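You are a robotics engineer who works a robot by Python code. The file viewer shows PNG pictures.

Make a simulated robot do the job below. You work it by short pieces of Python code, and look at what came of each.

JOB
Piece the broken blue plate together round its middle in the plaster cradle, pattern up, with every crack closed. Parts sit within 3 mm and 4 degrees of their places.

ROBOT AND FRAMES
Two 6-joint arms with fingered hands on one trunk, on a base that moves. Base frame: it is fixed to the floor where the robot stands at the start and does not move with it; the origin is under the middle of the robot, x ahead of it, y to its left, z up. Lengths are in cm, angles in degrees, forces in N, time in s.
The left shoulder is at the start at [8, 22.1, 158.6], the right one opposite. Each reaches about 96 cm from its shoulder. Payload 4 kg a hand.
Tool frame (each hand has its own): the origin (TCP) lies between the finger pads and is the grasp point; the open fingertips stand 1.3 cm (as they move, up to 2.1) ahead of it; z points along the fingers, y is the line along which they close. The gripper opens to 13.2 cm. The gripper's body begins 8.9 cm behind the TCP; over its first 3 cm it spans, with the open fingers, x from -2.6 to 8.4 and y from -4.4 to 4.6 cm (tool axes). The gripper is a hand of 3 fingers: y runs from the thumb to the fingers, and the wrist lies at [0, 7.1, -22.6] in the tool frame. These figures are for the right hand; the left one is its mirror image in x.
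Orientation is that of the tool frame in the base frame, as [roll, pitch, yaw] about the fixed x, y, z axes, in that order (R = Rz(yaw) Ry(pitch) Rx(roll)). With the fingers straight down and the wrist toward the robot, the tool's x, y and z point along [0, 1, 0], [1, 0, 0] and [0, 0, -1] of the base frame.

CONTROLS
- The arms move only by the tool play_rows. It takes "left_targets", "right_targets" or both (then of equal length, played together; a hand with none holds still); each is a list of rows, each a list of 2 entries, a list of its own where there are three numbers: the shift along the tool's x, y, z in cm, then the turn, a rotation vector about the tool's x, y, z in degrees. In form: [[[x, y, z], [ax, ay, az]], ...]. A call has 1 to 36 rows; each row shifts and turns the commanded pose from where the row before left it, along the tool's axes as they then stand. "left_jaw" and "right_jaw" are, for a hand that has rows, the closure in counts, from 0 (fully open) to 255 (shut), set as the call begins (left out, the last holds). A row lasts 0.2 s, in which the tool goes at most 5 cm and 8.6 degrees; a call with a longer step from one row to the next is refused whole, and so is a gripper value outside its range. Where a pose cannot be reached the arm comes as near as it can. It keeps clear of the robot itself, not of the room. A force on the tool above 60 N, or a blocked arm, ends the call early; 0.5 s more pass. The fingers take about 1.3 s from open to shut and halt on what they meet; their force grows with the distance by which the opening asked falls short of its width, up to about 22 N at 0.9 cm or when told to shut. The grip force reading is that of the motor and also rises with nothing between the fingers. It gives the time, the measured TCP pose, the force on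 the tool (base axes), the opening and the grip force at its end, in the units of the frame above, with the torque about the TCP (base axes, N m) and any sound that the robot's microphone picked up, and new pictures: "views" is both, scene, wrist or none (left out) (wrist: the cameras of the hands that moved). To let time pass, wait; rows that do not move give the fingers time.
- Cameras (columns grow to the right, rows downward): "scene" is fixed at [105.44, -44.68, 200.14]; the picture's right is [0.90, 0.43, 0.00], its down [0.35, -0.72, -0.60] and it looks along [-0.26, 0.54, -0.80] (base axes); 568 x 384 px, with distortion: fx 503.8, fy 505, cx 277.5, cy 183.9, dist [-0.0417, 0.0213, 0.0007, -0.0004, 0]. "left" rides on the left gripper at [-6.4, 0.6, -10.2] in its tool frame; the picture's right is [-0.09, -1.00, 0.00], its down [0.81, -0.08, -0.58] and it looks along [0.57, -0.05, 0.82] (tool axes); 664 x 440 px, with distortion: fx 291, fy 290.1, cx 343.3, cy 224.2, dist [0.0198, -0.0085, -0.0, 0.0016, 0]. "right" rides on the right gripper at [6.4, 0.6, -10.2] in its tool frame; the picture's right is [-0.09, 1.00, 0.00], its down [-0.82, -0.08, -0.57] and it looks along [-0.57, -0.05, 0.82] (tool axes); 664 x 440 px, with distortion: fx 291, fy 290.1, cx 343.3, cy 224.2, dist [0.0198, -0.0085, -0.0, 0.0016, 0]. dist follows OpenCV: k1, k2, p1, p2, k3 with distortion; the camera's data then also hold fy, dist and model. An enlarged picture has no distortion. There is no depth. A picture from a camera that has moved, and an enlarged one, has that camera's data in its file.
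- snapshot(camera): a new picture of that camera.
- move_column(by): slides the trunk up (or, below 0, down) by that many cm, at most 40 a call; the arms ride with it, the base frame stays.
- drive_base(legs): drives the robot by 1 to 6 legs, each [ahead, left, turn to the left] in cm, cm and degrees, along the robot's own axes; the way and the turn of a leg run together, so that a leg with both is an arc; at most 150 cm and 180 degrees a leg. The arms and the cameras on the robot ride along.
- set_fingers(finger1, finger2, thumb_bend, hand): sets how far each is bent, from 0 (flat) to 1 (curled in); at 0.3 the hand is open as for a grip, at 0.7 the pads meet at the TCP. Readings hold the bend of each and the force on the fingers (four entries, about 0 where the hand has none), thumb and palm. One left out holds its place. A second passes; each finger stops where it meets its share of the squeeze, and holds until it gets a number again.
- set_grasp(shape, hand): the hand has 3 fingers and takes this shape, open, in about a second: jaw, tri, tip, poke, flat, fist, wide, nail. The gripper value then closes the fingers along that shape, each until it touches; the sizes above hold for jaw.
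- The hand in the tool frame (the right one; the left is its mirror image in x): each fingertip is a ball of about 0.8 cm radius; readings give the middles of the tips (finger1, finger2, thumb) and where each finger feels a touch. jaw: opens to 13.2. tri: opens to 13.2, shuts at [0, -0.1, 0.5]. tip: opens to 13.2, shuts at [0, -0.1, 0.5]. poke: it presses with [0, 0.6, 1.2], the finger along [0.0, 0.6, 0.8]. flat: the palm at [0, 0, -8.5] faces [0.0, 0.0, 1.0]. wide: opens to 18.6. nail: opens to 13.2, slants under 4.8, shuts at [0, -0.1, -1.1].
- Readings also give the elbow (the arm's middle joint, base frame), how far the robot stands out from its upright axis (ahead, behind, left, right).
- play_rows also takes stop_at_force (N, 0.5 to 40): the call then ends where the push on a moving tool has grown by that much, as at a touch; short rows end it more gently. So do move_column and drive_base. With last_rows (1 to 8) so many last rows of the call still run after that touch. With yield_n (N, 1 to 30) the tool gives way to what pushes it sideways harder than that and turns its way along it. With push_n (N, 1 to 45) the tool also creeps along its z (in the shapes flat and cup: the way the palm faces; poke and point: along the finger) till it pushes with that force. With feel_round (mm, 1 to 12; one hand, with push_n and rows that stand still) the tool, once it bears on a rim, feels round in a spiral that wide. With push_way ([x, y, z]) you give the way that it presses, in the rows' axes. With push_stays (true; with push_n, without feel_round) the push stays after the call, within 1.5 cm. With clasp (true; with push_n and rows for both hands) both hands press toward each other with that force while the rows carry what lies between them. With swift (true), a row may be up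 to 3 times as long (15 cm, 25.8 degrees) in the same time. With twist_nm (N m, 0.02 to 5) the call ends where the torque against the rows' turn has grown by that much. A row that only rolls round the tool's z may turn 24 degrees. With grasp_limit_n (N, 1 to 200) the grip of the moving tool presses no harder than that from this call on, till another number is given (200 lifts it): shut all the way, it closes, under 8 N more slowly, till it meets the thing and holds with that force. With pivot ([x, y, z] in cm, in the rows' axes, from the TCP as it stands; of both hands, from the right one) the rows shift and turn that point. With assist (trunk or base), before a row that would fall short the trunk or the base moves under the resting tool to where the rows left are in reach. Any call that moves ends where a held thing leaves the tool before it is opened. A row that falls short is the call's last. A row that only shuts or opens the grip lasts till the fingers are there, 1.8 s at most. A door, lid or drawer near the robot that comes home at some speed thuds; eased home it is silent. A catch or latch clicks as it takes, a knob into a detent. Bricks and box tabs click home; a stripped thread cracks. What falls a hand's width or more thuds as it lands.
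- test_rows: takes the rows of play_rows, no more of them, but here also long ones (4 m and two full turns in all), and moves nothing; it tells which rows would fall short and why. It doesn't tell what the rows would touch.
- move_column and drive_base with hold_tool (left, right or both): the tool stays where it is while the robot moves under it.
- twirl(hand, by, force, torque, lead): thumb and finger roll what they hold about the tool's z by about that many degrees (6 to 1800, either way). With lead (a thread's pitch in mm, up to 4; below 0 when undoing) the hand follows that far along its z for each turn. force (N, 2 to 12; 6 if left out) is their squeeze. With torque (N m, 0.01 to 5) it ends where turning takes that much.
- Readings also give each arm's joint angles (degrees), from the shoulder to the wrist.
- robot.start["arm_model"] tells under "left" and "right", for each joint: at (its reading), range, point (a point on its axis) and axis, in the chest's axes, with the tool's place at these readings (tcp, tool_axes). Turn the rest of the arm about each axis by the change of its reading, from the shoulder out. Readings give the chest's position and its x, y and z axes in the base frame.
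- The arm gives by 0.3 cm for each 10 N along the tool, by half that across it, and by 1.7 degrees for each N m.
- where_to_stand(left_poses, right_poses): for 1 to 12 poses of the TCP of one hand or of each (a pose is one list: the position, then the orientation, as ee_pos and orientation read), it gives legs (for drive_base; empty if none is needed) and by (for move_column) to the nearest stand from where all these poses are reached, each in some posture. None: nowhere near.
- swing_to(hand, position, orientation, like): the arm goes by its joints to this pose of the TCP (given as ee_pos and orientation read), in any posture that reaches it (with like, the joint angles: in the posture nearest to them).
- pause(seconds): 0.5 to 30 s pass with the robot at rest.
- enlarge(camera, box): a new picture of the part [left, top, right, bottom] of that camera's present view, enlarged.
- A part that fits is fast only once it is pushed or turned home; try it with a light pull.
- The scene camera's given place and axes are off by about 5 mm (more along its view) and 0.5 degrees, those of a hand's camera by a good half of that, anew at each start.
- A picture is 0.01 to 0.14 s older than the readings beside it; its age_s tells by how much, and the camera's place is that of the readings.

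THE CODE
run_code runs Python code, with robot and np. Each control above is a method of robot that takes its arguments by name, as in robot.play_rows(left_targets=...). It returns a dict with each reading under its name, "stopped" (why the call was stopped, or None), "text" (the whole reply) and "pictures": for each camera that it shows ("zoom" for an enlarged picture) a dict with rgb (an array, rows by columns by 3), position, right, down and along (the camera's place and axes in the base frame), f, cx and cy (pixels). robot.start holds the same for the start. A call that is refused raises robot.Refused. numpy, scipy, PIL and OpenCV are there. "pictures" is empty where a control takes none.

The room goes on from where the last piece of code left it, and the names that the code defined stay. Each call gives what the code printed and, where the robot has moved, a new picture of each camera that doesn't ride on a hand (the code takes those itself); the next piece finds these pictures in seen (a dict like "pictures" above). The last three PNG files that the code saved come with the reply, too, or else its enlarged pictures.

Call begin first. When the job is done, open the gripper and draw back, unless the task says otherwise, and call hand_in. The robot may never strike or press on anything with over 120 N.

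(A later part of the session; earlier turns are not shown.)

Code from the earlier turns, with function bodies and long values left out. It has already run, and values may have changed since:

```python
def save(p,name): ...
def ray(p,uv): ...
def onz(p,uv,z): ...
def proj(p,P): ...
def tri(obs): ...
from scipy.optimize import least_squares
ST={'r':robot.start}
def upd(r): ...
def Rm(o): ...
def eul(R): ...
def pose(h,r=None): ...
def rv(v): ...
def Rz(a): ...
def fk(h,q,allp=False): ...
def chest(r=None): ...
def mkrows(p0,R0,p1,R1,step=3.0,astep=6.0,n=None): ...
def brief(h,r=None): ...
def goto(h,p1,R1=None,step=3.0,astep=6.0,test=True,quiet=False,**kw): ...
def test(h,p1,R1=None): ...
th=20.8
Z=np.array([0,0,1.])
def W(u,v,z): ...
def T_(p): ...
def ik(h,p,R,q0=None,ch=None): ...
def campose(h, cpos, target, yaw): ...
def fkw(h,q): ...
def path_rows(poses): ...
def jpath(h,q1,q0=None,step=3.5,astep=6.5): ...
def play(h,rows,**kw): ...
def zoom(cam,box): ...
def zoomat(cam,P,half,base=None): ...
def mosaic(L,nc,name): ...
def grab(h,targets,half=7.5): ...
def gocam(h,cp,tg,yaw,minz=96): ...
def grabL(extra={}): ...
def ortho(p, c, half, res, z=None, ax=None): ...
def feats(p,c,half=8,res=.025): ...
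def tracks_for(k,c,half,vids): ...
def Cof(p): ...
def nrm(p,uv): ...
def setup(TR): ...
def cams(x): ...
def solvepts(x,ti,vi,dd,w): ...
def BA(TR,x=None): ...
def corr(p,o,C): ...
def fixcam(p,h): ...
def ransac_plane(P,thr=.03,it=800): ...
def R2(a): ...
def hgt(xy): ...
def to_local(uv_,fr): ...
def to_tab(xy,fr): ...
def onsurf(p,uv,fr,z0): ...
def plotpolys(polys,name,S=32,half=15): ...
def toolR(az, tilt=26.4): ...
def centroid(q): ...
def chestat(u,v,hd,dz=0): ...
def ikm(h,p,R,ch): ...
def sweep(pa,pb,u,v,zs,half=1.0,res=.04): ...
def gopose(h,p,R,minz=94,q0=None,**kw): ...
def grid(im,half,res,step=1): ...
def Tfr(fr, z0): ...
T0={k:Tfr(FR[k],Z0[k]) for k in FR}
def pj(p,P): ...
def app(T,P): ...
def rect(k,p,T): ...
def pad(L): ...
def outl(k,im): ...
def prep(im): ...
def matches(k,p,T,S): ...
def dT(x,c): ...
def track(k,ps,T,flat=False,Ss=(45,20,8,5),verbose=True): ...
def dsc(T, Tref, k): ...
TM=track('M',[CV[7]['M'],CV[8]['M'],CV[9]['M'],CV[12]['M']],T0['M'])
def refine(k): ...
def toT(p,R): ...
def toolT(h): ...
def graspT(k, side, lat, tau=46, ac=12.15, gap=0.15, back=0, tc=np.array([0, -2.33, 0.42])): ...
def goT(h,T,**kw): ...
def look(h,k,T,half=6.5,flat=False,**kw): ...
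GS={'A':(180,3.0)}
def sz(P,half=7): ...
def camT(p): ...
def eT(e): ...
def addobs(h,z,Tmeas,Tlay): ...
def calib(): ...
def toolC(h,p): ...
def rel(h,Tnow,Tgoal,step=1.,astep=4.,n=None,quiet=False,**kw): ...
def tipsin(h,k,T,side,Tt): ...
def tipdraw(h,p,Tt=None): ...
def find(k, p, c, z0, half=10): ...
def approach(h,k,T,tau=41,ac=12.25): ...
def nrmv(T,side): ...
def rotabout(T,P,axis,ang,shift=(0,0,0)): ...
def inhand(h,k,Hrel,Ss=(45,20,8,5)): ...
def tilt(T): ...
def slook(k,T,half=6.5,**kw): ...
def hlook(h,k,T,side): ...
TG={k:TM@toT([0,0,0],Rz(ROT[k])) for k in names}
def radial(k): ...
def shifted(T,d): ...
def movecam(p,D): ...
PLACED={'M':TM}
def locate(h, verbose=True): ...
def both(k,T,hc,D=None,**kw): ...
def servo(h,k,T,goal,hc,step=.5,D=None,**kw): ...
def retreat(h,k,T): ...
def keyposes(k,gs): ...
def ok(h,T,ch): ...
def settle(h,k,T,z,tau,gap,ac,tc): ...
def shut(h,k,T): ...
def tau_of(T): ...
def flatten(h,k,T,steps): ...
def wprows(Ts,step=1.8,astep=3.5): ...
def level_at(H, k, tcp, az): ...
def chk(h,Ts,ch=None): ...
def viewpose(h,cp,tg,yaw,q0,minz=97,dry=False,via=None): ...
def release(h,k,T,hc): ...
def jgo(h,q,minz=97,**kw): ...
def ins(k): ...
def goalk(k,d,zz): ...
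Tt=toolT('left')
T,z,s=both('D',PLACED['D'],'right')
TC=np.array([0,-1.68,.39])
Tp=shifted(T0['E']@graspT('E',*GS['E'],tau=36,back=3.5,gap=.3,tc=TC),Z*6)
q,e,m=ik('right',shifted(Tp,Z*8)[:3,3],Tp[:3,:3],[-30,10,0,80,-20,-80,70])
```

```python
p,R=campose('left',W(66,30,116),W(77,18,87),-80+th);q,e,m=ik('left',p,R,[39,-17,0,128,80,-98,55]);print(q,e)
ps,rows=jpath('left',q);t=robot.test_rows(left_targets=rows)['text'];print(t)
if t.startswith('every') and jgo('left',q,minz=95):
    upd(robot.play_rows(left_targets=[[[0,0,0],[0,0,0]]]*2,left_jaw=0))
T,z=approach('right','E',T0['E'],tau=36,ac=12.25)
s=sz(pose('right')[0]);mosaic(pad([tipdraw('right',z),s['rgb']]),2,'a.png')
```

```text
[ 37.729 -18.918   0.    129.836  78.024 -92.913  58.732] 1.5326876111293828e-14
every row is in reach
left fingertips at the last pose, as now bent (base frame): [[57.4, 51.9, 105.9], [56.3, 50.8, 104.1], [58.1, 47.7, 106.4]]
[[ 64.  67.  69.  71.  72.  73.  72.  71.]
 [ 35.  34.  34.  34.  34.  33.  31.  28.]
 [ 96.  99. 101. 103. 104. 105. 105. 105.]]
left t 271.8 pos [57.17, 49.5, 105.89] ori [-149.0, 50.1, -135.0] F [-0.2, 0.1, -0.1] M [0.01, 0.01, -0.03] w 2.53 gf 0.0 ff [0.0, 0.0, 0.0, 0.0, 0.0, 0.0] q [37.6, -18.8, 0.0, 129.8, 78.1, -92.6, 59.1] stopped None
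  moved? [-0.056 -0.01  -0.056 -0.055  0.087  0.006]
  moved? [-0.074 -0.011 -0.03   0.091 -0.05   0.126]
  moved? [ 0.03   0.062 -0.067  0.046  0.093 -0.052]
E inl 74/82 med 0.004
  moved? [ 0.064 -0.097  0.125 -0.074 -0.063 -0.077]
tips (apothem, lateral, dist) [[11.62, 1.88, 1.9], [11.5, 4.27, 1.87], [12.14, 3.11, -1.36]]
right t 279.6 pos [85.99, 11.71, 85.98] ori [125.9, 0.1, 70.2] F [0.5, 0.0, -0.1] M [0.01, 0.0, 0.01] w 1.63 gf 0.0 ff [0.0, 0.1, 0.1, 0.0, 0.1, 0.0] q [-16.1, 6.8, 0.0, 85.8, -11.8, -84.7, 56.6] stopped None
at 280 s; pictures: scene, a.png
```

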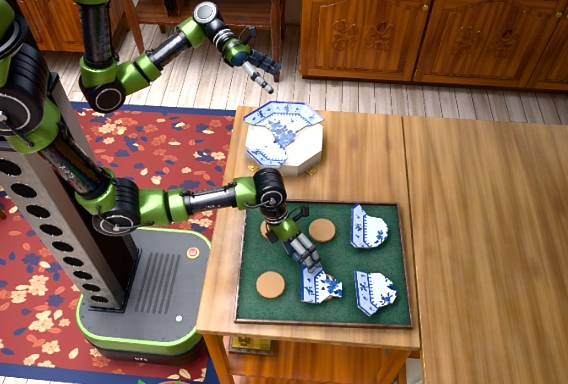

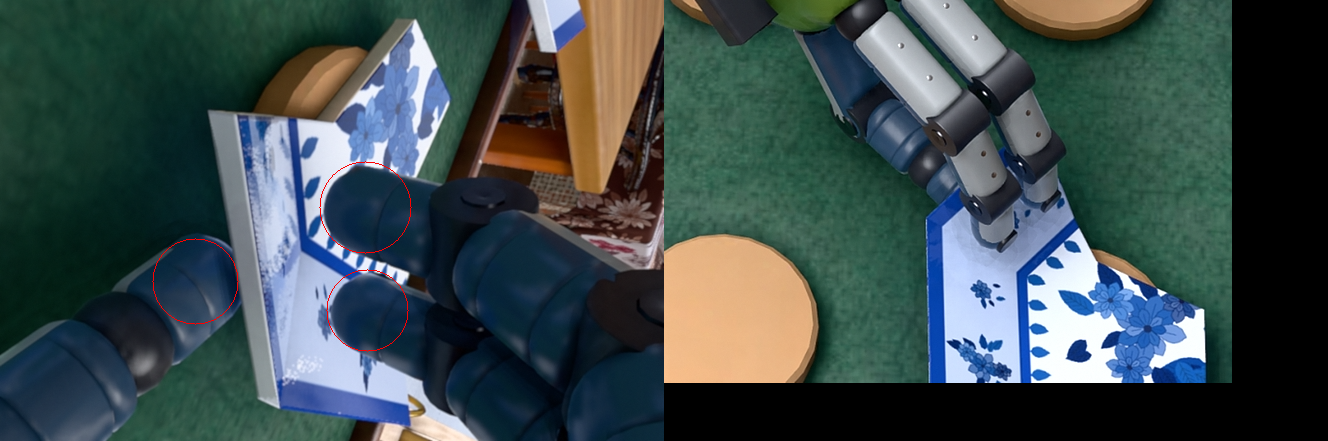

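```python
T,z=shut('right','E',T)
T,s=flatten('right','E',T,[(-4,.6),(-6,.7),(-8,.9)])
mosaic(pad([zoom('right',[200,100,500,300])['rgb'],s['rgb']]),2,'a.png')
```

```text
right t 281.4 pos [86.0, 11.71, 85.96] ori [125.8, 0.0, 70.3] F [0.1, -0.7, -0.3] M [-0.01, -0.07, -0.02] w 0.43 gf 21.8 ff [10.5, 9.5, 0.1, 0.0, 19.7, 0.1] q [-16.1, 6.8, 0.0, 85.7, -11.9, -84.6, 56.7] stopped None
[[1.22, 0.51, 0.41], [-1.24, 0.47, 0.42], [-0.04, -1.09, 0.31]] [[1.22, 0.08, 0.45], [-1.19, 0.01, 0.56], [-0.03, -0.44, 0.19]]
E inl 54/56 med 0.003
  moved? [-0.019  0.012  0.098  0.663  0.844  0.041]
tips (apothem, lateral, dist) [[11.74, 1.89, 0.69], [11.74, 4.35, 0.64], [12.04, 3.15, -0.88]]
tau 31.8 [0.3, -0.1, -1.1] 22.0 [10.5, 9.5, 0.1, 0.0, 20.4, 0.1] None
   tilt [2.85 4.01] c [ 86.899 -23.608  85.021]
tips (apothem, lateral, dist) [[11.87, 1.84, 0.72], [11.87, 4.25, 0.79], [12.06, 3.03, -0.96]]
tau 26.0 [0.8, -0.3, -1.2] 22.0 [10.4, 9.6, 0.0, 0.0, 21.0, 0.1] None
   tilt [6.22 7.17] c [ 86.726 -23.487  85.448]
tips (apothem, lateral, dist) [[11.95, 2.01, 0.76], [12.05, 4.38, 0.66], [12.03, 3.2, -0.98]]
tau 18.0 [-0.7, 0.4, -1.5] 22.3 [10.5, 9.7, 0.1, 0.0, 21.1, 0.1] None
   tilt [1.89 1.72] c [ 86.871 -23.554  86.833]
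tips (apothem, lateral, dist) [[11.97, 2.06, 0.71], [12.01, 4.42, 0.64], [12.03, 3.25, -1.03]]
at 287 s; pictures: scene, a.png
```

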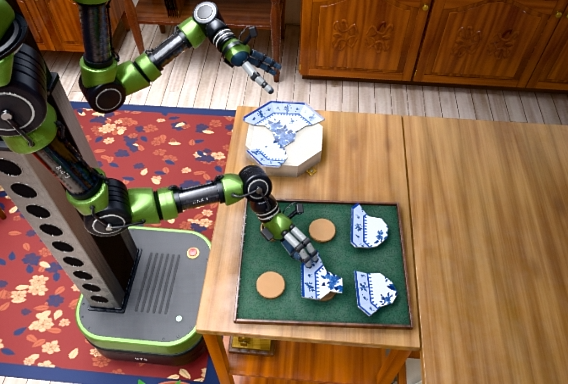

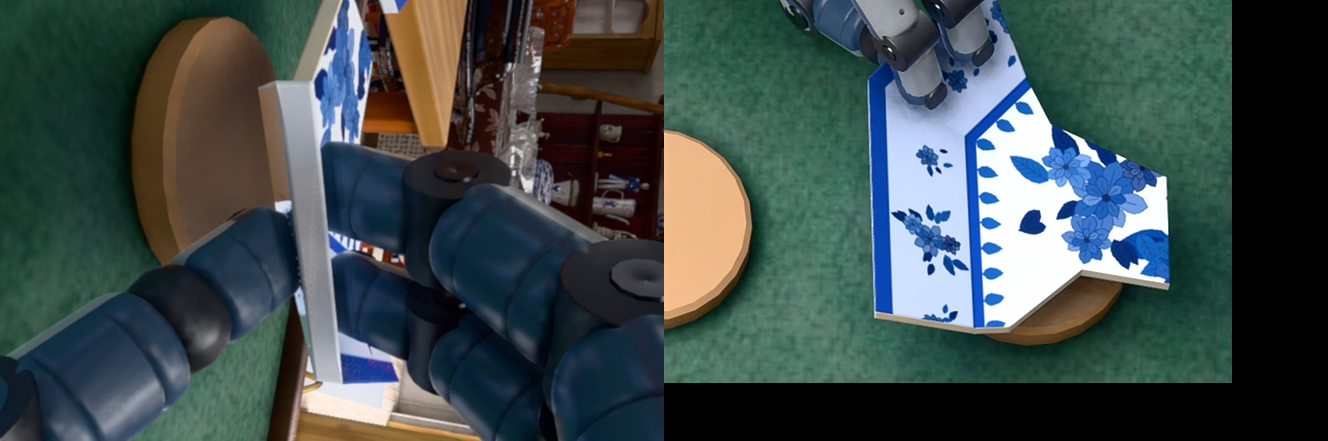

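```python
H=np.linalg.inv(toolT('right'))@T
G=goalk('E',2.5,4)@np.linalg.inv(H);print(T_(G[:3,3]),tau_of(G))
Ts=[toolT('right'),level_at(H,'E',W(84,-19,94),-38),level_at(H,'E',W(82,-10,95),20),level_at(H,'E',W(81,-1,94.5),70),G]
chk('right',Ts);t=robot.test_rows(right_targets=wprows(Ts,4.5,8))['text'];print(t)
if t.startswith('every'):
    r=play('right',wprows(Ts));brief('right')
    T,z,s=both('E',toolT('right')@H,'left');tipsin('right','E',T,135,toolT('right'))
    mosaic(pad([z['rgb'],s['rgb']]),2,'a.png')
```

```text
[80.231  8.209 92.174] 15.460674205659718
[ 84.3 -19.6  88.1] [-23.   4.   0.  85. -29. -75.  67.] 0.0 40
[ 84. -19.  94.] [-24.   1.   0.  96. -31. -81.  62.] 0.0 34
[ 82. -10.  95.] [-11. -10.   0. 110.   6. -65. -11.] 0.0 37
[81.  -1.  94.5] [ -4.   5.   0.  92.  31. -83. -67.] 0.0 32
[80.2  8.2 92.2] [-13.  17.   0.  73.  34. -82. -79.] 0.0 33
every row is in reach
right fingertips at the last pose, as now bent (base frame): [[70.9, 36.4, 92.7], [73.1, 37.2, 92.7], [72.2, 36.1, 91.3]]
right t 296.5 pos [72.18, 36.3, 92.35] ori [105.4, 0.5, -160.0] F [-0.2, -0.3, -1.5] M [-0.05, 0.0, -0.06] w 0.38 gf 22.1 ff [9.6, 9.3, 0.0, 0.1, 19.9, 0.1] q [-12.8, 15.9, 0.0, 73.9, 33.9, -81.8, -79.2] stopped None
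cam corr [-0.026  0.05   0.034  0.061] 115 med 0.001
E inl 251/252 med 0.009
E vs place [ 2.467 -1.511  3.973  0.51   0.365 -0.559]
tips (apothem, lateral, dist) [[11.98, 1.77, 0.72], [11.96, 4.2, 0.8], [11.78, 3.06, -0.77]]
at 297 s; pictures: scene, a.png
```

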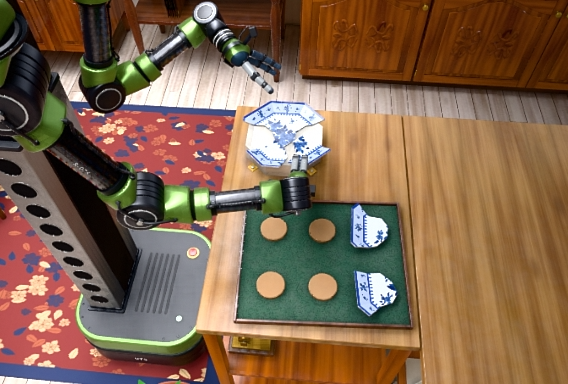

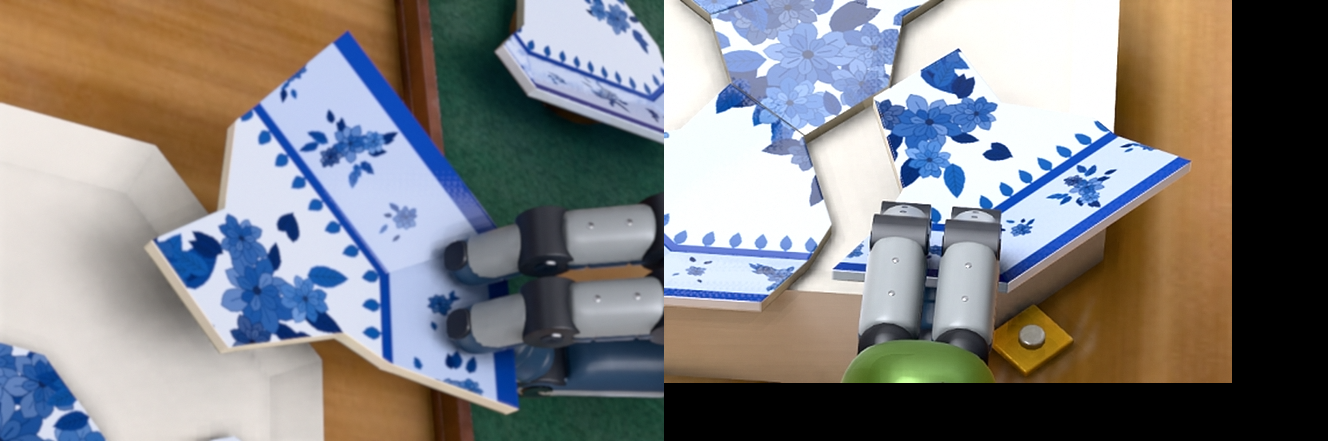

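```python
T,z,s=servo('right','E',T,goalk('E',1.5,1.3),'left',step=.7,stop_at_force=3)
T,z,s=servo('right','E',T,goalk('E',.6,.45),'left',step=.3,stop_at_force=3)
T,z,s=servo('right','E',T,goalk('E',.2,.15),'left',step=.15,stop_at_force=3)
mosaic(pad([z['rgb'],s['rgb']]),2,'a.png')
```

```text
right t 298.3 pos [70.78, 36.51, 89.5] ori [105.9, 0.8, -159.6] F [-0.1, -0.5, -1.3] M [-0.04, 0.01, 0.0] w 0.38 gf 21.9 ff [9.6, 9.4, 0.0, 0.0, 19.9, 0.1] q [-14.0, 15.2, 0.0, 70.8, 33.5, -78.0, -80.9] stopped None
cam corr [-0.045  0.036  0.055  0.055] 116 med 0.001
E inl 247/250 med 0.006
E vs place [ 1.271 -0.903  1.274 -0.1    0.111 -0.031]
tips (apothem, lateral, dist) [[11.83, 1.7, 0.59], [11.82, 4.13, 0.67], [11.64, 2.99, -0.9]]
right t 299.8 pos [69.96, 36.79, 88.77] ori [106.1, 0.8, -159.5] F [-0.3, 0.3, -0.4] M [-0.03, -0.03, -0.01] w 0.38 gf 21.7 ff [9.8, 9.4, 0.1, 0.1, 19.9, 0.1] q [-14.9, 14.3, 0.0, 70.6, 33.5, -76.7, -80.7] stopped None
cam corr [-0.036  0.033  0.057  0.053] 115 med 0.001
E inl 248/249 med 0.006
E vs place [ 0.512 -0.321  0.46  -0.109  0.084 -0.006]
tips (apothem, lateral, dist) [[11.88, 1.79, 0.65], [11.87, 4.22, 0.73], [11.7, 3.08, -0.84]]
right t 300.9 pos [69.56, 36.68, 88.42] ori [105.6, 1.1, -159.0] F [0.0, 0.1, -1.4] M [-0.04, -0.01, -0.01] w 0.38 gf 21.8 ff [9.6, 9.4, 0.1, 0.0, 19.9, 0.0] q [-15.0, 14.2, 0.0, 70.1, 34.0, -75.9, -81.7] stopped None
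cam corr [-0.046  0.028  0.057  0.056] 115 med 0.001
E inl 241/243 med 0.006
E vs place [ 0.158 -0.158  0.212  0.238 -0.227  0.501]
tips (apothem, lateral, dist) [[11.94, 1.7, 0.55], [11.93, 4.13, 0.63], [11.75, 2.99, -0.94]]
at 301 s; pictures: scene, a.png
```

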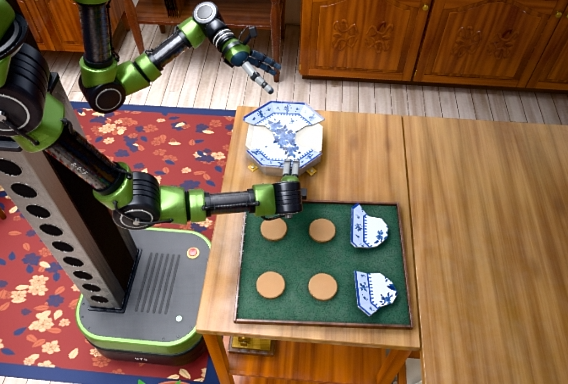

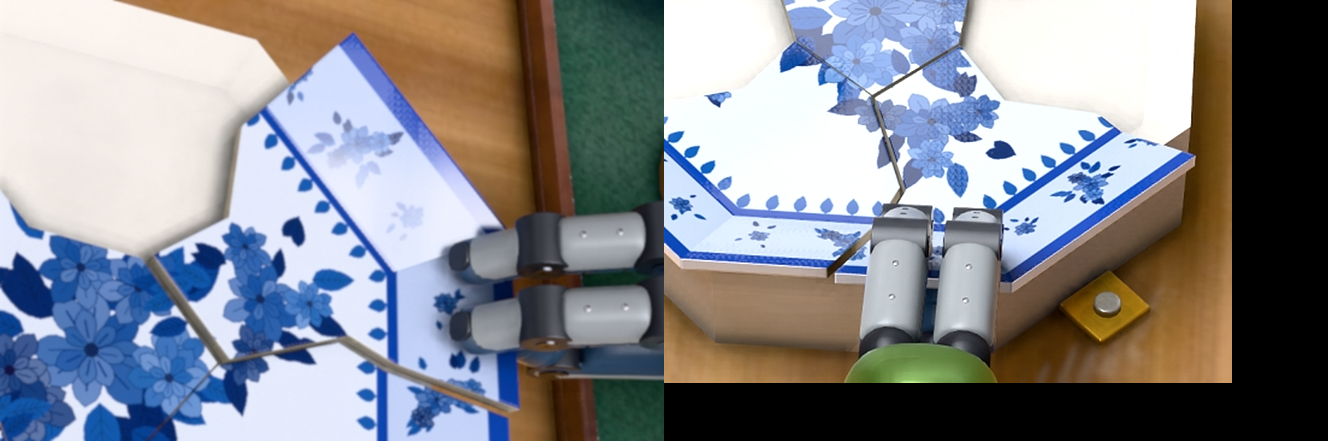

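```python
T,z,s=servo('right','E',T,goalk('E',.03,.03),'left',step=.06,stop_at_force=3)
e=dsc(T,TG['E'],'E')
if np.abs(e[:3]).max()<.13 and np.abs(e[3:]).max()<.8: T,z,s=release('right','E',T,'left')
mosaic(pad([z['rgb'],s['rgb']]),2,'a.png')
```

```text
right t 302.1 pos [69.36, 36.84, 88.37] ori [105.9, 1.0, -159.6] F [0.9, 0.4, -0.5] M [-0.03, -0.03, -0.06] w 0.38 gf 22.1 ff [9.6, 9.4, 0.1, 0.0, 19.8, 0.0] q [-15.4, 13.8, 0.0, 70.5, 33.7, -75.7, -80.8] stopped None
cam corr [-0.031  0.031  0.051  0.055] 116 med 0.001
E inl 241/244 med 0.006
E vs place [ 0.004  0.016  0.074  0.115 -0.032 -0.018]
tips (apothem, lateral, dist) [[11.94, 1.76, 0.63], [11.93, 4.19, 0.7], [11.76, 3.05, -0.86]]
right t 303.7 pos [69.34, 36.83, 88.36] ori [105.7, 1.0, -159.4] F [0.0, -0.1, 0.3] M [-0.03, 0.03, 0.0] w 2.49 gf 0.1 ff [0.0, 0.0, 0.1, 0.1, 0.1, 0.0] q [-15.4, 13.8, 0.0, 70.4, 33.8, -75.6, -80.9] stopped None
cam corr [-0.038  0.033  0.056  0.06 ] 115 med 0.001
E inl 235/237 med 0.006
E vs place [-0.009  0.08   0.007 -0.04  -0.158  0.049]
tips (apothem, lateral, dist) [[12.22, 1.83, 2.25], [12.2, 4.14, 2.08], [11.66, 3.07, -1.9]]
at 304 s; pictures: scene, a.png
```

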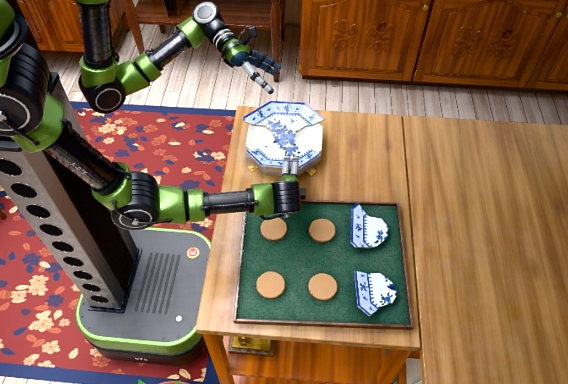

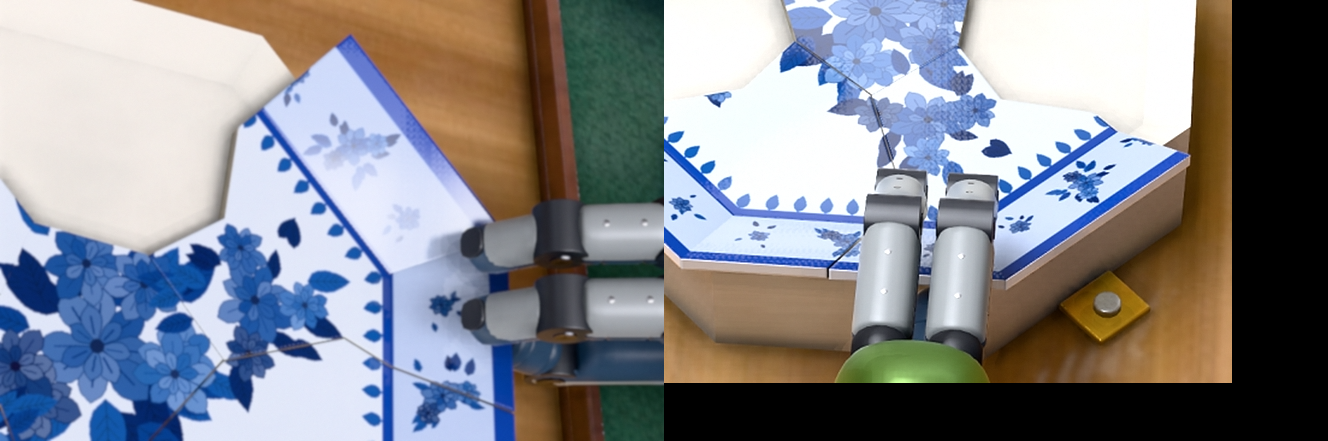

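```python
retreat('right','E',T)
T,z,s=both('E',T,'left');PLACED['E']=T
T,z,s=both('A',PLACED['A'],'left');PLACED['A']=T
Tp=shifted(T0['F']@graspT('F',*GS['F'],tau=44,back=3.5,gap=.3,tc=TC),Z*5)
Ts=[toolT('right'),toT(W(84,-10,97),toolR(45,25)),Tp]
chk('right',Ts+[T0['F']@graspT('F',*GS['F'],tau=44,tc=TC)]);t=robot.test_rows(right_targets=wprows(Ts,4.5,8))['text'];print(t)
if t.startswith('every'):
    r=play('right',wprows(Ts,3,5),right_jaw=224);brief('right')
    T,z=approach('right','F',T0['F'],tau=44,ac=12.3)
    s=sz(pose('right')[0]);mosaic(pad([tipdraw('right',z),s['rgb']]),2,'a.png')
```

```text
right t 306.4 pos [70.92, 32.6, 96.61] ori [106.0, 0.8, -159.8] F [-0.4, 0.8, -0.2] M [0.01, -0.02, -0.04] w 2.49 gf 0.1 ff [0.0, 0.0, 0.0, 0.0, 0.0, 0.1] q [-9.9, 10.8, 0.0, 88.5, 33.2, -91.2, -76.8] stopped None
cam corr [-0.045  0.035  0.059  0.054] 116 med 0.001
E inl 207/213 med 0.006
E vs place [-0.009  0.08   0.009 -0.041 -0.137  0.055]
cam corr [-0.044  0.035  0.058  0.054] 116 med 0.001
A inl 168/173 med 0.013
A vs place [ 0.004  0.049  0.007 -0.25   0.059  0.029]
[77.9  5.3 96.6] [-10.  12.   0.  88.  33. -91. -76.] 0.0 24
[ 84. -10.  97.] [ -0.   2.   0. 105.  17. -89. -42.] 0.0 26
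[ 94.3 -25.3  92.4] [  4.  20.   0.  82.   1. -96. -10.] 0.0 19
[ 97.5 -25.   86. ] [  4.  26.   0.  62.   1. -82. -10.] 0.0 33
every row is in reach
right fingertips at the last pose, as now bent (base frame): [[98.2, 11.6, 93.5], [99.3, 9.5, 93.5], [96.2, 9.3, 90.6]]
right t 310.8 pos [97.2, 9.86, 92.46] ori [134.2, 0.0, 116.7] F [-0.9, -0.1, 0.3] M [-0.01, -0.01, 0.0] w 1.63 gf 0.1 ff [0.0, 0.0, 0.0, 0.0, 0.0, 0.1] q [4.8, 19.5, 0.0, 82.4, 1.1, -96.0, -10.6] stopped None
  moved? [ 0.028 -0.113  0.006  0.065  0.    -0.086]
  moved? [-0.033  0.049 -0.077  0.013 -0.006  0.024]
  moved? [ 0.008 -0.011  0.064  0.019  0.041  0.012]
F inl 68/76 med 0.007
  moved? [-0.072 -0.038 -0.056  0.011  0.059  0.087]
tips (apothem, lateral, dist) [[11.26, -0.09, 1.79], [11.29, 2.34, 1.73], [12.24, 1.08, -1.37]]
right t 316.5 pos [99.67, 11.13, 85.96] ori [133.9, 0.0, 116.2] F [-1.4, 0.2, 0.7] M [0.0, -0.02, 0.04] w 1.63 gf 0.1 ff [0.0, 0.0, 0.0, 0.1, 0.0, 0.0] q [4.0, 24.4, 0.0, 64.1, 1.0, -82.4, -9.7] stopped None
at 316 s; pictures: scene, a.png
```

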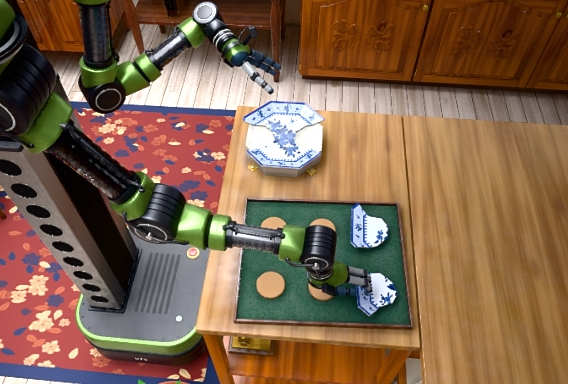

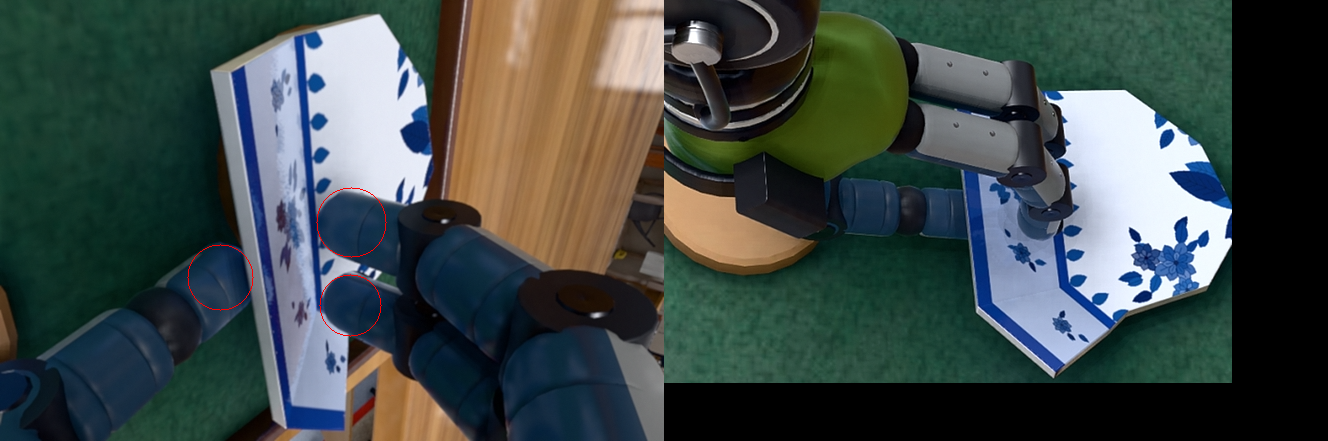

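```python
T,z=settle('right','F',T,z,44,.2,12.42,TC)
T,z=shut('right','F',T)
T,s=flatten('right','F',T,[(-4,.6),(-6,.7),(-7,.8),(-8,.9)])
mosaic(pad([zoom('right',[200,100,500,300])['rgb'],s['rgb']]),2,'a.png')
```

```text
right t 317.0 pos [99.69, 11.15, 86.04] ori [134.0, 0.0, 116.7] F [-0.3, 0.4, 0.1] M [0.01, 0.02, 0.04] w 1.63 gf 0.0 ff [0.0, 0.0, 0.0, 0.0, 0.1, 0.0] q [4.1, 24.5, 0.0, 64.3, 1.1, -82.7, -10.3] stopped None
F inl 72/77 med 0.006
  moved? [ 0.082 -0.029  0.205 -0.046 -0.127 -0.03 ]
tips (apothem, lateral, dist) [[11.25, -0.12, 1.83], [11.27, 2.31, 1.78], [12.23, 1.07, -1.33]]
right t 318.8 pos [99.72, 11.16, 86.07] ori [133.8, 0.0, 116.7] F [1.1, -0.4, 0.7] M [0.02, -0.09, 0.01] w 0.62 gf 22.2 ff [9.3, 10.1, 0.0, 0.1, 18.6, 0.1] q [4.1, 24.4, 0.0, 64.4, 1.1, -82.5, -10.3] stopped None
[[1.24, 0.48, 0.39], [-1.22, 0.51, 0.33], [-0.04, -1.2, 0.38]] [[1.07, -0.05, 0.55], [-1.14, -0.05, 0.66], [0.04, -0.57, 0.1]]
F inl 40/44 med 0.007
  moved? [-0.093  0.034 -0.051  0.323  1.418 -0.325]
tips (apothem, lateral, dist) [[11.69, -0.17, 0.67], [11.73, 2.29, 0.74], [12.11, 1.13, -0.93]]
tau 40.1 [0.4, 0.6, -1.0] 21.8 [9.3, 9.1, 0.0, 0.1, 18.6, 0.0] None
   tilt [0.39 5.73] c [100.54  -24.511  84.707]
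tips (apothem, lateral, dist) [[12.05, -0.1, 0.91], [12.09, 2.36, 1.0], [12.43, 1.19, -0.65]]
tau 34.1 [0.5, 0.1, -1.6] 22.2 [9.2, 9.4, 0.0, 0.1, 19.0, 0.1] None
   tilt [-0.34 10.75] c [100.431 -24.529  85.199]
tips (apothem, lateral, dist) [[12.2, 0.08, 0.97], [12.16, 2.5, 0.88], [12.3, 1.32, -0.77]]
tau 26.9 [0.3, 0.4, -1.4] 21.9 [9.1, 9.3, 0.1, 0.1, 19.6, 0.0] None
   tilt [-0.02  9.99] c [100.468 -24.605  86.206]
tips (apothem, lateral, dist) [[12.25, -0.01, 0.86], [12.19, 2.41, 0.77], [12.11, 1.2, -0.7]]
tau 18.9 [0.1, -0.5, -0.8] 22.2 [9.6, 9.2, 0.1, 0.0, 19.6, 0.0] None
   tilt [0.21 1.72] c [100.659 -24.548  87.546]
tips (apothem, lateral, dist) [[12.26, -0.05, 0.83], [12.19, 2.37, 0.72], [12.19, 1.22, -0.89]]
at 326 s; pictures: scene, a.png
```

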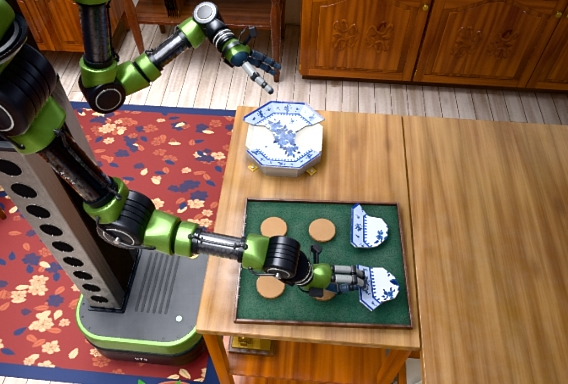

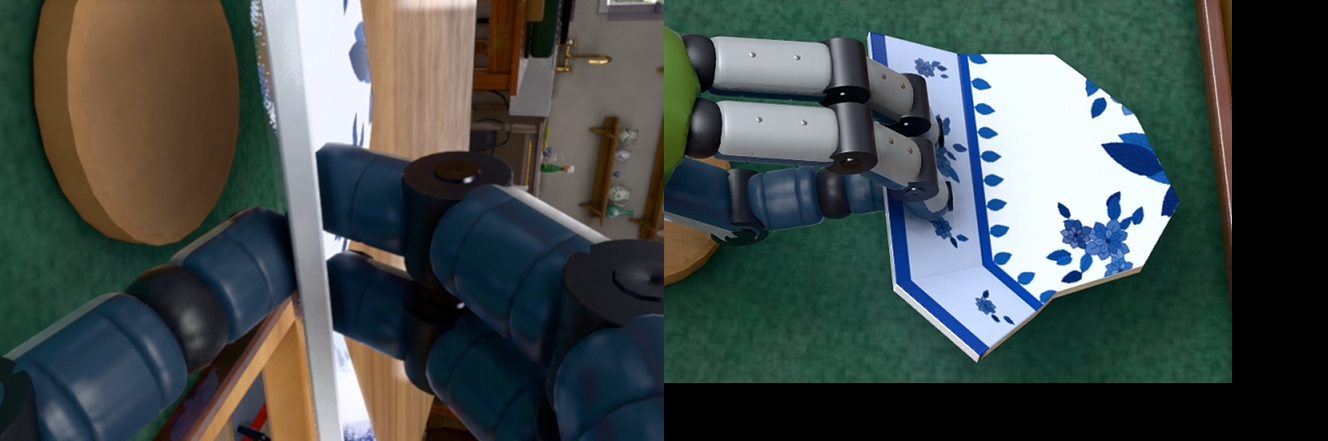

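```python
H=np.linalg.inv(toolT('right'))@T
G=goalk('F',3,4)@np.linalg.inv(H);print(T_(G[:3,3]),tau_of(G))
Ts=[toolT('right'),level_at(H,'F',W(93,-23,94.5),5),level_at(H,'F',W(72,6,94.5),0),level_at(H,'F',W(63,18,94.5),0),G]
Tf=[goalk('F',0,0)@np.linalg.inv(H)];Tf.append(shifted(Tf[0],W(-4.5,0,2.3)))
chk('right',Ts+Tf);t=robot.test_rows(right_targets=wprows(Ts+Tf,4.5,8))['text'];print(t)
```

```text
[59.551 20.424 92.48 ] 17.21532502112681
[ 96.9 -25.   89. ] [  6.  12.   0.  76.   7. -58. -14.] 0.0 57
[ 93.  -23.   94.5] [  3.   5.   0.  94.   5. -66.  -9.] 0.0 49
[72.   6.  94.5] [-55.  -5.   0. 105. -27. -81.  54.] 0.0 34
[63.  18.  94.5] [-75.   6.   0.  93. -31. -89.  72.] 0.0 26
[59.6 20.4 92.5] [-80.   8.   0.  87. -32. -88.  78.] 0.0 27
[62.5 20.9 88.5] [-76.  10.   0.  77. -32. -80.  79.] 0.0 31
[58.  20.9 90.8] [-82.   8.   0.  83. -32. -87.  82.] 0.0 25
right hand would fall short: row 15, 16, 20 (row 15: the arm would meet the other arm; short by 0.7 cm and 0.0 degrees; the last pose is in reach with the trunk moved by 5.0 cm; with assist the robot looks for a place from which the rows are in reach)
right fingertips at the last pose, as now bent (base frame): [[47.0, 41.4, 91.2], [47.9, 39.2, 91.1], [46.8, 40.1, 89.7]]
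at 326 s; pictures: scene
```

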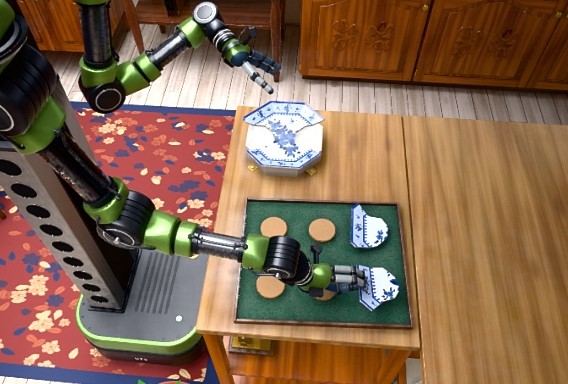

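```python
best=[]
for cp in (W(64,42,113),W(68,44,112)):
  for yaw in (-120,-100,-80,-60):
    p,R=campose('left',cp,W(71,22,87),yaw+th);q,e,m=ik('left',p,R)
    if e<.05:
        c,C=chest();pts=T_(fk('left',q,True)[2]@C.T+c);print(T_(cp),yaw,q.round(),round(m),T_(p).round(),pts[3].round())
```

```text
[ 64.  42. 113.] -80 [  57.   -7.    0.  114.   93. -113.   70.] 2 [ 67.  35. 104.] [ 32.  21. 106.]
[ 64.  42. 113.] -60 [ 54. -13.   0. 126.  81. -96.  89.] 19 [ 67.  35. 104.] [ 30.  18. 106.]
[ 68.  44. 112.] -80 [  54.   -1.    0.  108.   91. -111.   79.] 4 [ 70.  36. 103.] [ 35.  24. 106.]
[ 68.  44. 112.] -60 [ 50.  -6.   0. 120.  77. -96. 101.] 19 [ 70.  36. 103.] [ 33.  22. 106.]
at 326 s; pictures: none, as the robot has not moved
```

```python
for cp in (W(80,46,112),W(86,42,112),W(76,52,110),W(90,36,114),W(82,52,112)):
  for yaw in (-70,-50,-30,-10,10):
    p,R=campose('left',cp,W(71,22,87),yaw+th);q,e,m=ik('left',p,R)
    if e<.05:
        c,C=chest();pts=T_(fk('left',q,True)[2]@C.T+c);print(T_(cp),yaw,q.round(),round(m),T_(p).round(),pts[3].round(),pts[5].round())
```

```text
[ 80.  46. 112.] -70 [  40.   17.    0.   99.   71. -106.  112.] 9 [ 77.  38. 103.] [ 44.  31. 109.] [ 68.  52. 120.]
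[ 80.  46. 112.] -50 [  36.   16.    0.  104.   58. -102.  127.] 13 [ 77.  38. 103.] [ 44.  30. 109.] [ 69.  49. 123.]
[ 80.  46. 112.] -30 [  33.   18.    0.  105.   45. -102.  139.] 13 [ 77.  38. 103.] [ 45.  30. 109.] [ 71.  46. 125.]
[ 80.  46. 112.] -10 [  29.   20.    0.  104.   33. -103.  149.] 12 [ 77.  38. 103.] [ 47.  30. 110.] [ 74.  44. 126.]
[ 80.  46. 112.] 10 [  25.   23.    0.  101.   21. -106.  159.] 9 [ 77.  38. 103.] [ 49.  29. 111.] [ 77.  42. 126.]
[ 86.  42. 112.] -70 [  31.   24.    0.   92.   63. -108.  115.] 7 [ 81.  35. 103.] [ 49.  31. 111.] [ 76.  48. 122.]
[ 86.  42. 112.] -50 [  28.   24.    0.   95.   50. -106.  127.] 9 [ 81.  35. 103.] [ 49.  30. 111.] [ 77.  45. 124.]
[ 86.  42. 112.] -30 [  24.   25.    0.   96.   39. -105.  137.] 10 [ 81.  36. 103.] [ 50.  30. 111.] [ 79.  42. 126.]
[ 86.  42. 112.] -10 [  21.   27.    0.   94.   26. -106.  147.] 9 [ 81.  36. 103.] [ 52.  29. 112.] [ 81.  40. 126.]
[ 86.  42. 112.] 10 [  17.   30.    0.   89.   12. -108.  157.] 7 [ 81.  36. 103.] [ 54.  28. 113.] [ 84.  37. 126.]
[ 76.  52. 110.] -70 [  50.   16.    0.   94.   80. -105.  110.] 10 [ 75.  43. 102.] [ 42.  32. 109.] [ 63.  58. 116.]
[ 76.  52. 110.] -50 [  46.   15.    0.  100.   65. -100.  127.] 15 [ 75.  43. 102.] [ 42.  32. 108.] [ 65.  55. 120.]
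[ 76.  52. 110.] -30 [  43.   17.    0.  102.   54. -100.  139.] 15 [ 75.  43. 102.] [ 43.  31. 109.] [ 67.  53. 122.]
[ 76.  52. 110.] -10 [  40.   18.    0.  102.   43. -101.  149.] 14 [ 74.  43. 102.] [ 45.  32. 109.] [ 69.  51. 124.]
[ 76.  52. 110.] 10 [  37.   21.    0.  101.   34. -103.  157.] 12 [ 74.  43. 102.] [ 46.  32. 110.] [ 71.  50. 125.]
[ 90.  36. 114.] -70 [  22.   29.    0.   90.   54. -112.  116.] 3 [ 84.  31. 105.] [ 52.  30. 113.] [ 82.  42. 126.]
[ 90.  36. 114.] -50 [  19.   29.    0.   93.   42. -110.  126.] 5 [ 84.  32. 105.] [ 53.  29. 113.] [ 82.  38. 127.]
[ 90.  36. 114.] -30 [  15.   30.    0.   93.   28. -109.  135.] 6 [ 84.  32. 105.] [ 54.  27. 113.] [ 84.  35. 128.]
[ 90.  36. 114.] -10 [  11.   32.    0.   89.   14. -108.  146.] 7 [ 84.  32. 105.] [ 55.  26. 114.] [ 86.  32. 128.]
[ 90.  36. 114.] 10 [   7.   36.    0.   80.   -3. -109.  158.] 6 [ 83.  32. 105.] [ 58.  25. 116.] [ 90.  28. 127.]
[ 82.  52. 112.] -70 [  44.   26.    0.   86.   73. -107.  115.] 8 [ 79.  43. 104.] [ 47.  35. 111.] [ 71.  58. 120.]
[ 82.  52. 112.] -50 [  41.   25.    0.   91.   61. -104.  128.] 11 [ 79.  43. 104.] [ 47.  34. 111.] [ 72.  56. 123.]
[ 82.  52. 112.] -30 [  38.   26.    0.   92.   50. -104.  138.] 11 [ 79.  43. 104.] [ 49.  34. 112.] [ 74.  53. 125.]
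[ 82.  52. 112.] -10 [  35.   28.    0.   92.   40. -105.  146.] 10 [ 79.  43. 104.] [ 50.  34. 112.] [ 76.  52. 126.]
[ 82.  52. 112.] 10 [  32.   31.    0.   89.   29. -107.  155.] 8 [ 79.  44. 104.] [ 52.  33. 113.] [ 79.  50. 127.]
at 326 s; pictures: none, as the robot has not moved
```

```python
viewpose('left',W(80,47,113),W(71,22,87),-50,[36,16,0,104,58,-102,127])
t=robot.test_rows(right_targets=wprows(Ts+Tf,4.5,8))['text'];print(t)
if t.startswith('every'):
    Ts[0]=toolT('right');r=play('right',wprows(Ts));brief('right')
    T,z,s=both('F',toolT('right')@H,'left');tipsin('right','F',T,180,toolT('right'))
    mosaic(pad([z['rgb'],s['rgb']]),2,'a.png')
```

```text
[ 77.423  39.218 104.159] [  38.   18.    0.  104.   58. -103.  127.] 3.94913417311421e-14 12.155832182570506
[[ 71.  73.  75.  76.]
 [ 26.  30.  33.  37.]
 [106. 103. 102. 102.]]
left t 328.9 pos [58.77, 64.49, 104.45] ori [-164.0, -6.9, -112.4] F [-0.1, 0.1, -0.5] M [0.02, 0.0, 0.01] w 13.18 gf 0.1 ff [0.1, 0.0, 0.1, 0.0, 0.0, 0.1] q [37.6, 17.8, 0.0, 103.6, 58.5, -103.3, 127.3] stopped None
every row is in reach
right fingertips at the last pose, as now bent (base frame): [[46.9, 41.4, 91.1], [47.9, 39.2, 91.1], [46.8, 40.1, 89.7]]
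right t 336.9 pos [48.23, 40.06, 92.46] ori [107.6, 0.0, 111.6] F [0.0, 0.3, -1.2] M [0.0, 0.09, 0.01] w 0.52 gf 22.0 ff [9.8, 9.1, 0.1, 0.0, 20.0, 0.0] q [-80.7, 6.8, 0.0, 87.6, -32.0, -88.1, 79.1] stopped None
cam corr [0.151 0.087 0.218 0.073] 102 med 0.003
F inl 147/215 med 0.019
F vs place [-3.27  -0.643  4.182  0.168 -0.747  1.688]
tips (apothem, lateral, dist) [[12.18, -0.32, 0.65], [12.15, 2.14, 0.59], [12.0, 0.87, -0.94]]
at 337 s; pictures: scene, a.png
```

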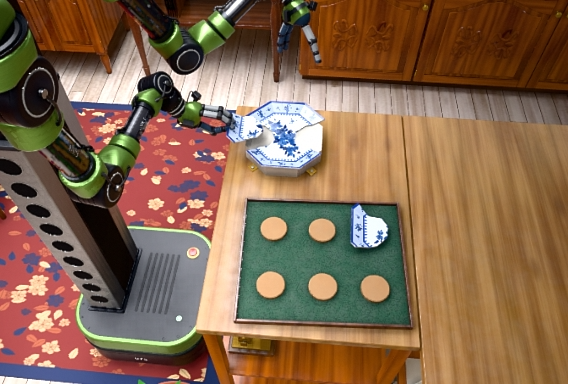

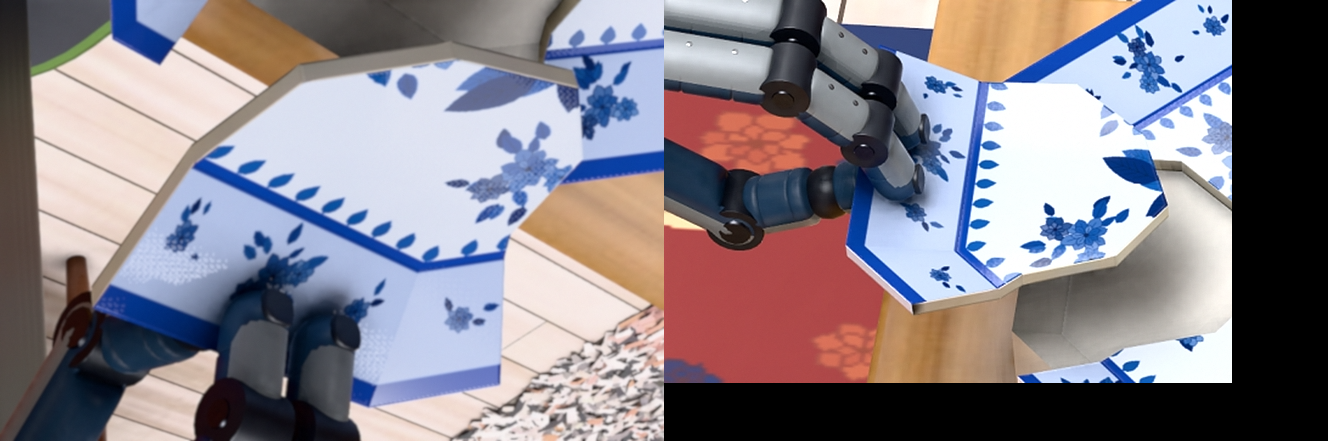

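```python
D0={'left':np.eye(4),'right':np.eye(4)}
def locate_full(h):
    D=locate(h,False);ms=[]
    for k,Tk in PLACED.items():
        T1,z,full=look(h,k,np.linalg.inv(D)@Tk,verbose=False)
        if T1 is None: continue
        P,Q=matches(k,z,T1,6)
        if len(P)>8: ms.append((z,app(Tk,P),Q,k))
    c=TM[:3,3]
    f=lambda x:np.concatenate([(pj(movecam(z,dT(x,c)@D),P)-Q).ravel()*30/z['f'] for z,P,Q,k in ms])
    x=least_squares(f,np.zeros(6)).x;s=least_squares(f,x,loss='cauchy',f_scale=.015)
    print('full',s.x,[(k,len(P)) for z,P,Q,k in ms],'med %.3f'%np.median(np.abs(s.fun)));D0[h]=dT(s.x,c)@D
def locate(h,verbose=True):
    Db=D0[h];T,z,full=look(h,'M',np.linalg.inv(Db)@TM,verbose=False)
    P,Q=matches('M',z,T,6);c=TM[:3,3]
    f=lambda x:(pj(movecam(z,dT(np.r_[x[:3],0,0,x[3]],c)@Db),app(TM,P))-Q).ravel()*30/z['f']
    x=least_squares(f,np.zeros(4)).x;s=least_squares(f,x,loss='cauchy',f_scale=.015)
    if verbose: print('cam corr',s.x,len(P),'med %.3f'%np.median(np.abs(s.fun)))
    return dT(np.r_[s.x[:3],0,0,s.x[3]],c)@Db
locate_full('left')
T,z,s=both('F',T,'left')
T,z,s=servo('right','F',T,goalk('F',2.6,2.6),'left',step=.7,stop_at_force=3)
T,z,s=servo('right','F',T,goalk('F',2.0,1.25),'left',step=.4,stop_at_force=3)
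mosaic(pad([z['rgb'],s['rgb']]),2,'a.png')
```

```text
full [ 0.008 -0.035 -0.054 -0.128  0.001 -0.031] [('M', 102), ('A', 80), ('D', 104), ('B', 136), ('E', 139)] med 0.004
cam corr [-0.003  0.002  0.011  0.011] 102 med 0.002
F inl 206/215 med 0.013
F vs place [-3.255 -0.633  4.173  0.128 -0.745  1.677]
right t 338.1 pos [48.87, 40.55, 90.98] ori [107.7, 0.5, 109.9] F [0.7, -0.5, -0.7] M [-0.02, 0.04, 0.0] w 0.52 gf 21.8 ff [9.9, 9.1, 0.0, 0.0, 20.0, 0.1] q [-80.0, 8.7, 0.0, 82.8, -32.1, -86.7, 81.1] stopped None
cam corr [-0.004 -0.006  0.021  0.01 ] 102 med 0.002
F inl 178/219 med 0.017
F vs place [-2.623 -0.434  2.705 -0.392 -0.59   0.025]
tips (apothem, lateral, dist) [[12.08, -0.23, 0.7], [12.05, 2.23, 0.63], [11.9, 0.97, -0.89]]
right t 339.6 pos [49.2, 41.01, 89.67] ori [108.4, 0.1, 109.8] F [-0.3, -0.1, -0.6] M [0.02, 0.04, -0.02] w 0.52 gf 21.7 ff [9.7, 9.1, 0.0, 0.0, 20.0, 0.0] q [-79.0, 9.2, 0.0, 80.2, -31.3, -84.1, 81.5] stopped None
cam corr [-0.002 -0.001  0.013  0.013] 102 med 0.002
F inl 207/217 med 0.011
F vs place [-1.951 -0.263  1.27   0.039  0.058  0.048]
tips (apothem, lateral, dist) [[12.28, -0.38, 0.68], [12.26, 2.08, 0.61], [12.11, 0.82, -0.91]]
at 340 s; pictures: scene, a.png
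```

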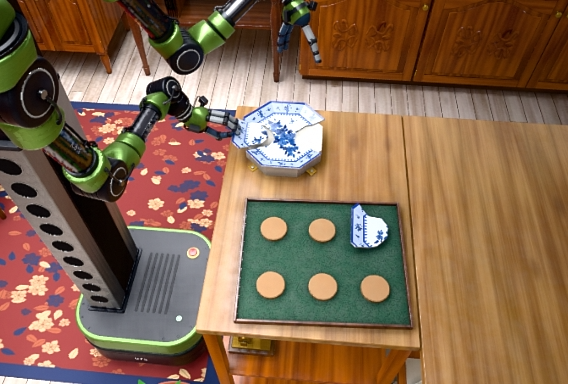

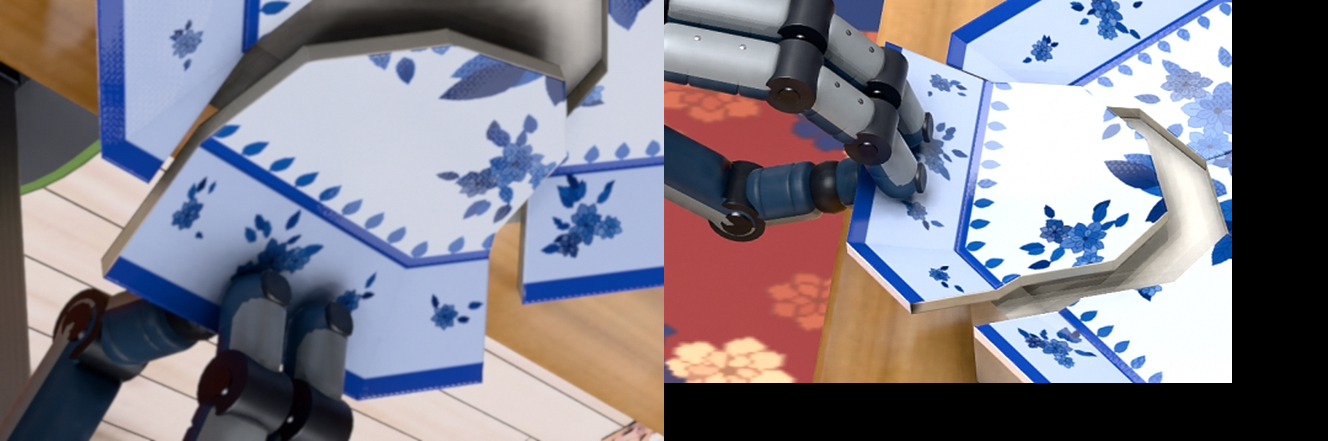

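```python
for d,zz,st in ((1.1,.68,.25),(.5,.33,.15),(.2,.14,.1)):
    T,z,s=servo('right','F',T,goalk('F',d,zz),'left',step=st,stop_at_force=3)
    if ST['r']['stopped']: break
mosaic(pad([z['rgb'],s['rgb']]),2,'a.png')
```

```text
right t 341.1 pos [50.3, 41.36, 89.02] ori [108.5, 0.1, 109.9] F [-0.1, -0.6, -1.2] M [-0.01, 0.02, -0.02] w 0.52 gf 22.2 ff [9.8, 9.2, 0.0, 0.0, 20.0, 0.0] q [-77.8, 9.7, 0.0, 78.5, -31.3, -82.5, 81.1] stopped None
cam corr [-0.003  0.002  0.01   0.012] 102 med 0.002
F inl 210/219 med 0.009
F vs place [-1.053 -0.207  0.667 -0.033  0.06   0.064]
tips (apothem, lateral, dist) [[12.06, -0.26, 0.75], [12.03, 2.2, 0.68], [11.89, 0.94, -0.84]]
right t 342.8 pos [50.53, 41.6, 88.64] ori [108.5, 0.1, 109.9] F [0.9, -0.4, -0.6] M [0.01, 0.02, 0.01] w 0.52 gf 22.0 ff [9.7, 9.2, 0.0, 0.1, 19.6, 0.0] q [-77.3, 10.3, 0.0, 77.1, -31.3, -81.5, 81.1] stopped None
cam corr [-0.004  0.005  0.015  0.012] 102 med 0.002
F inl 212/219 med 0.007
F vs place [-0.551 -0.018  0.314 -0.182 -0.513  0.138]
tips (apothem, lateral, dist) [[12.21, -0.21, 0.68], [12.18, 2.25, 0.6], [12.02, 1.01, -1.0]]
right t 343.9 pos [50.97, 41.81, 88.68] ori [109.1, -0.2, 109.9] F [0.7, 0.4, -0.8] M [-0.02, 0.04, 0.07] w 0.49 gf 22.5 ff [8.7, 9.1, 0.1, 0.0, 19.0, 0.1] q [-76.5, 10.3, 0.0, 77.3, -30.5, -81.1, 80.3] stopped None
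cam corr [-0.005 -0.003  0.014  0.008] 102 med 0.002
F inl 209/218 med 0.010
F vs place [-0.194 -0.051  0.16   0.082 -0.77   0.017]
tips (apothem, lateral, dist) [[12.18, -0.28, 0.92], [12.14, 2.11, 0.86], [12.01, 0.93, -0.76]]
at 344 s; pictures: scene, a.png
```

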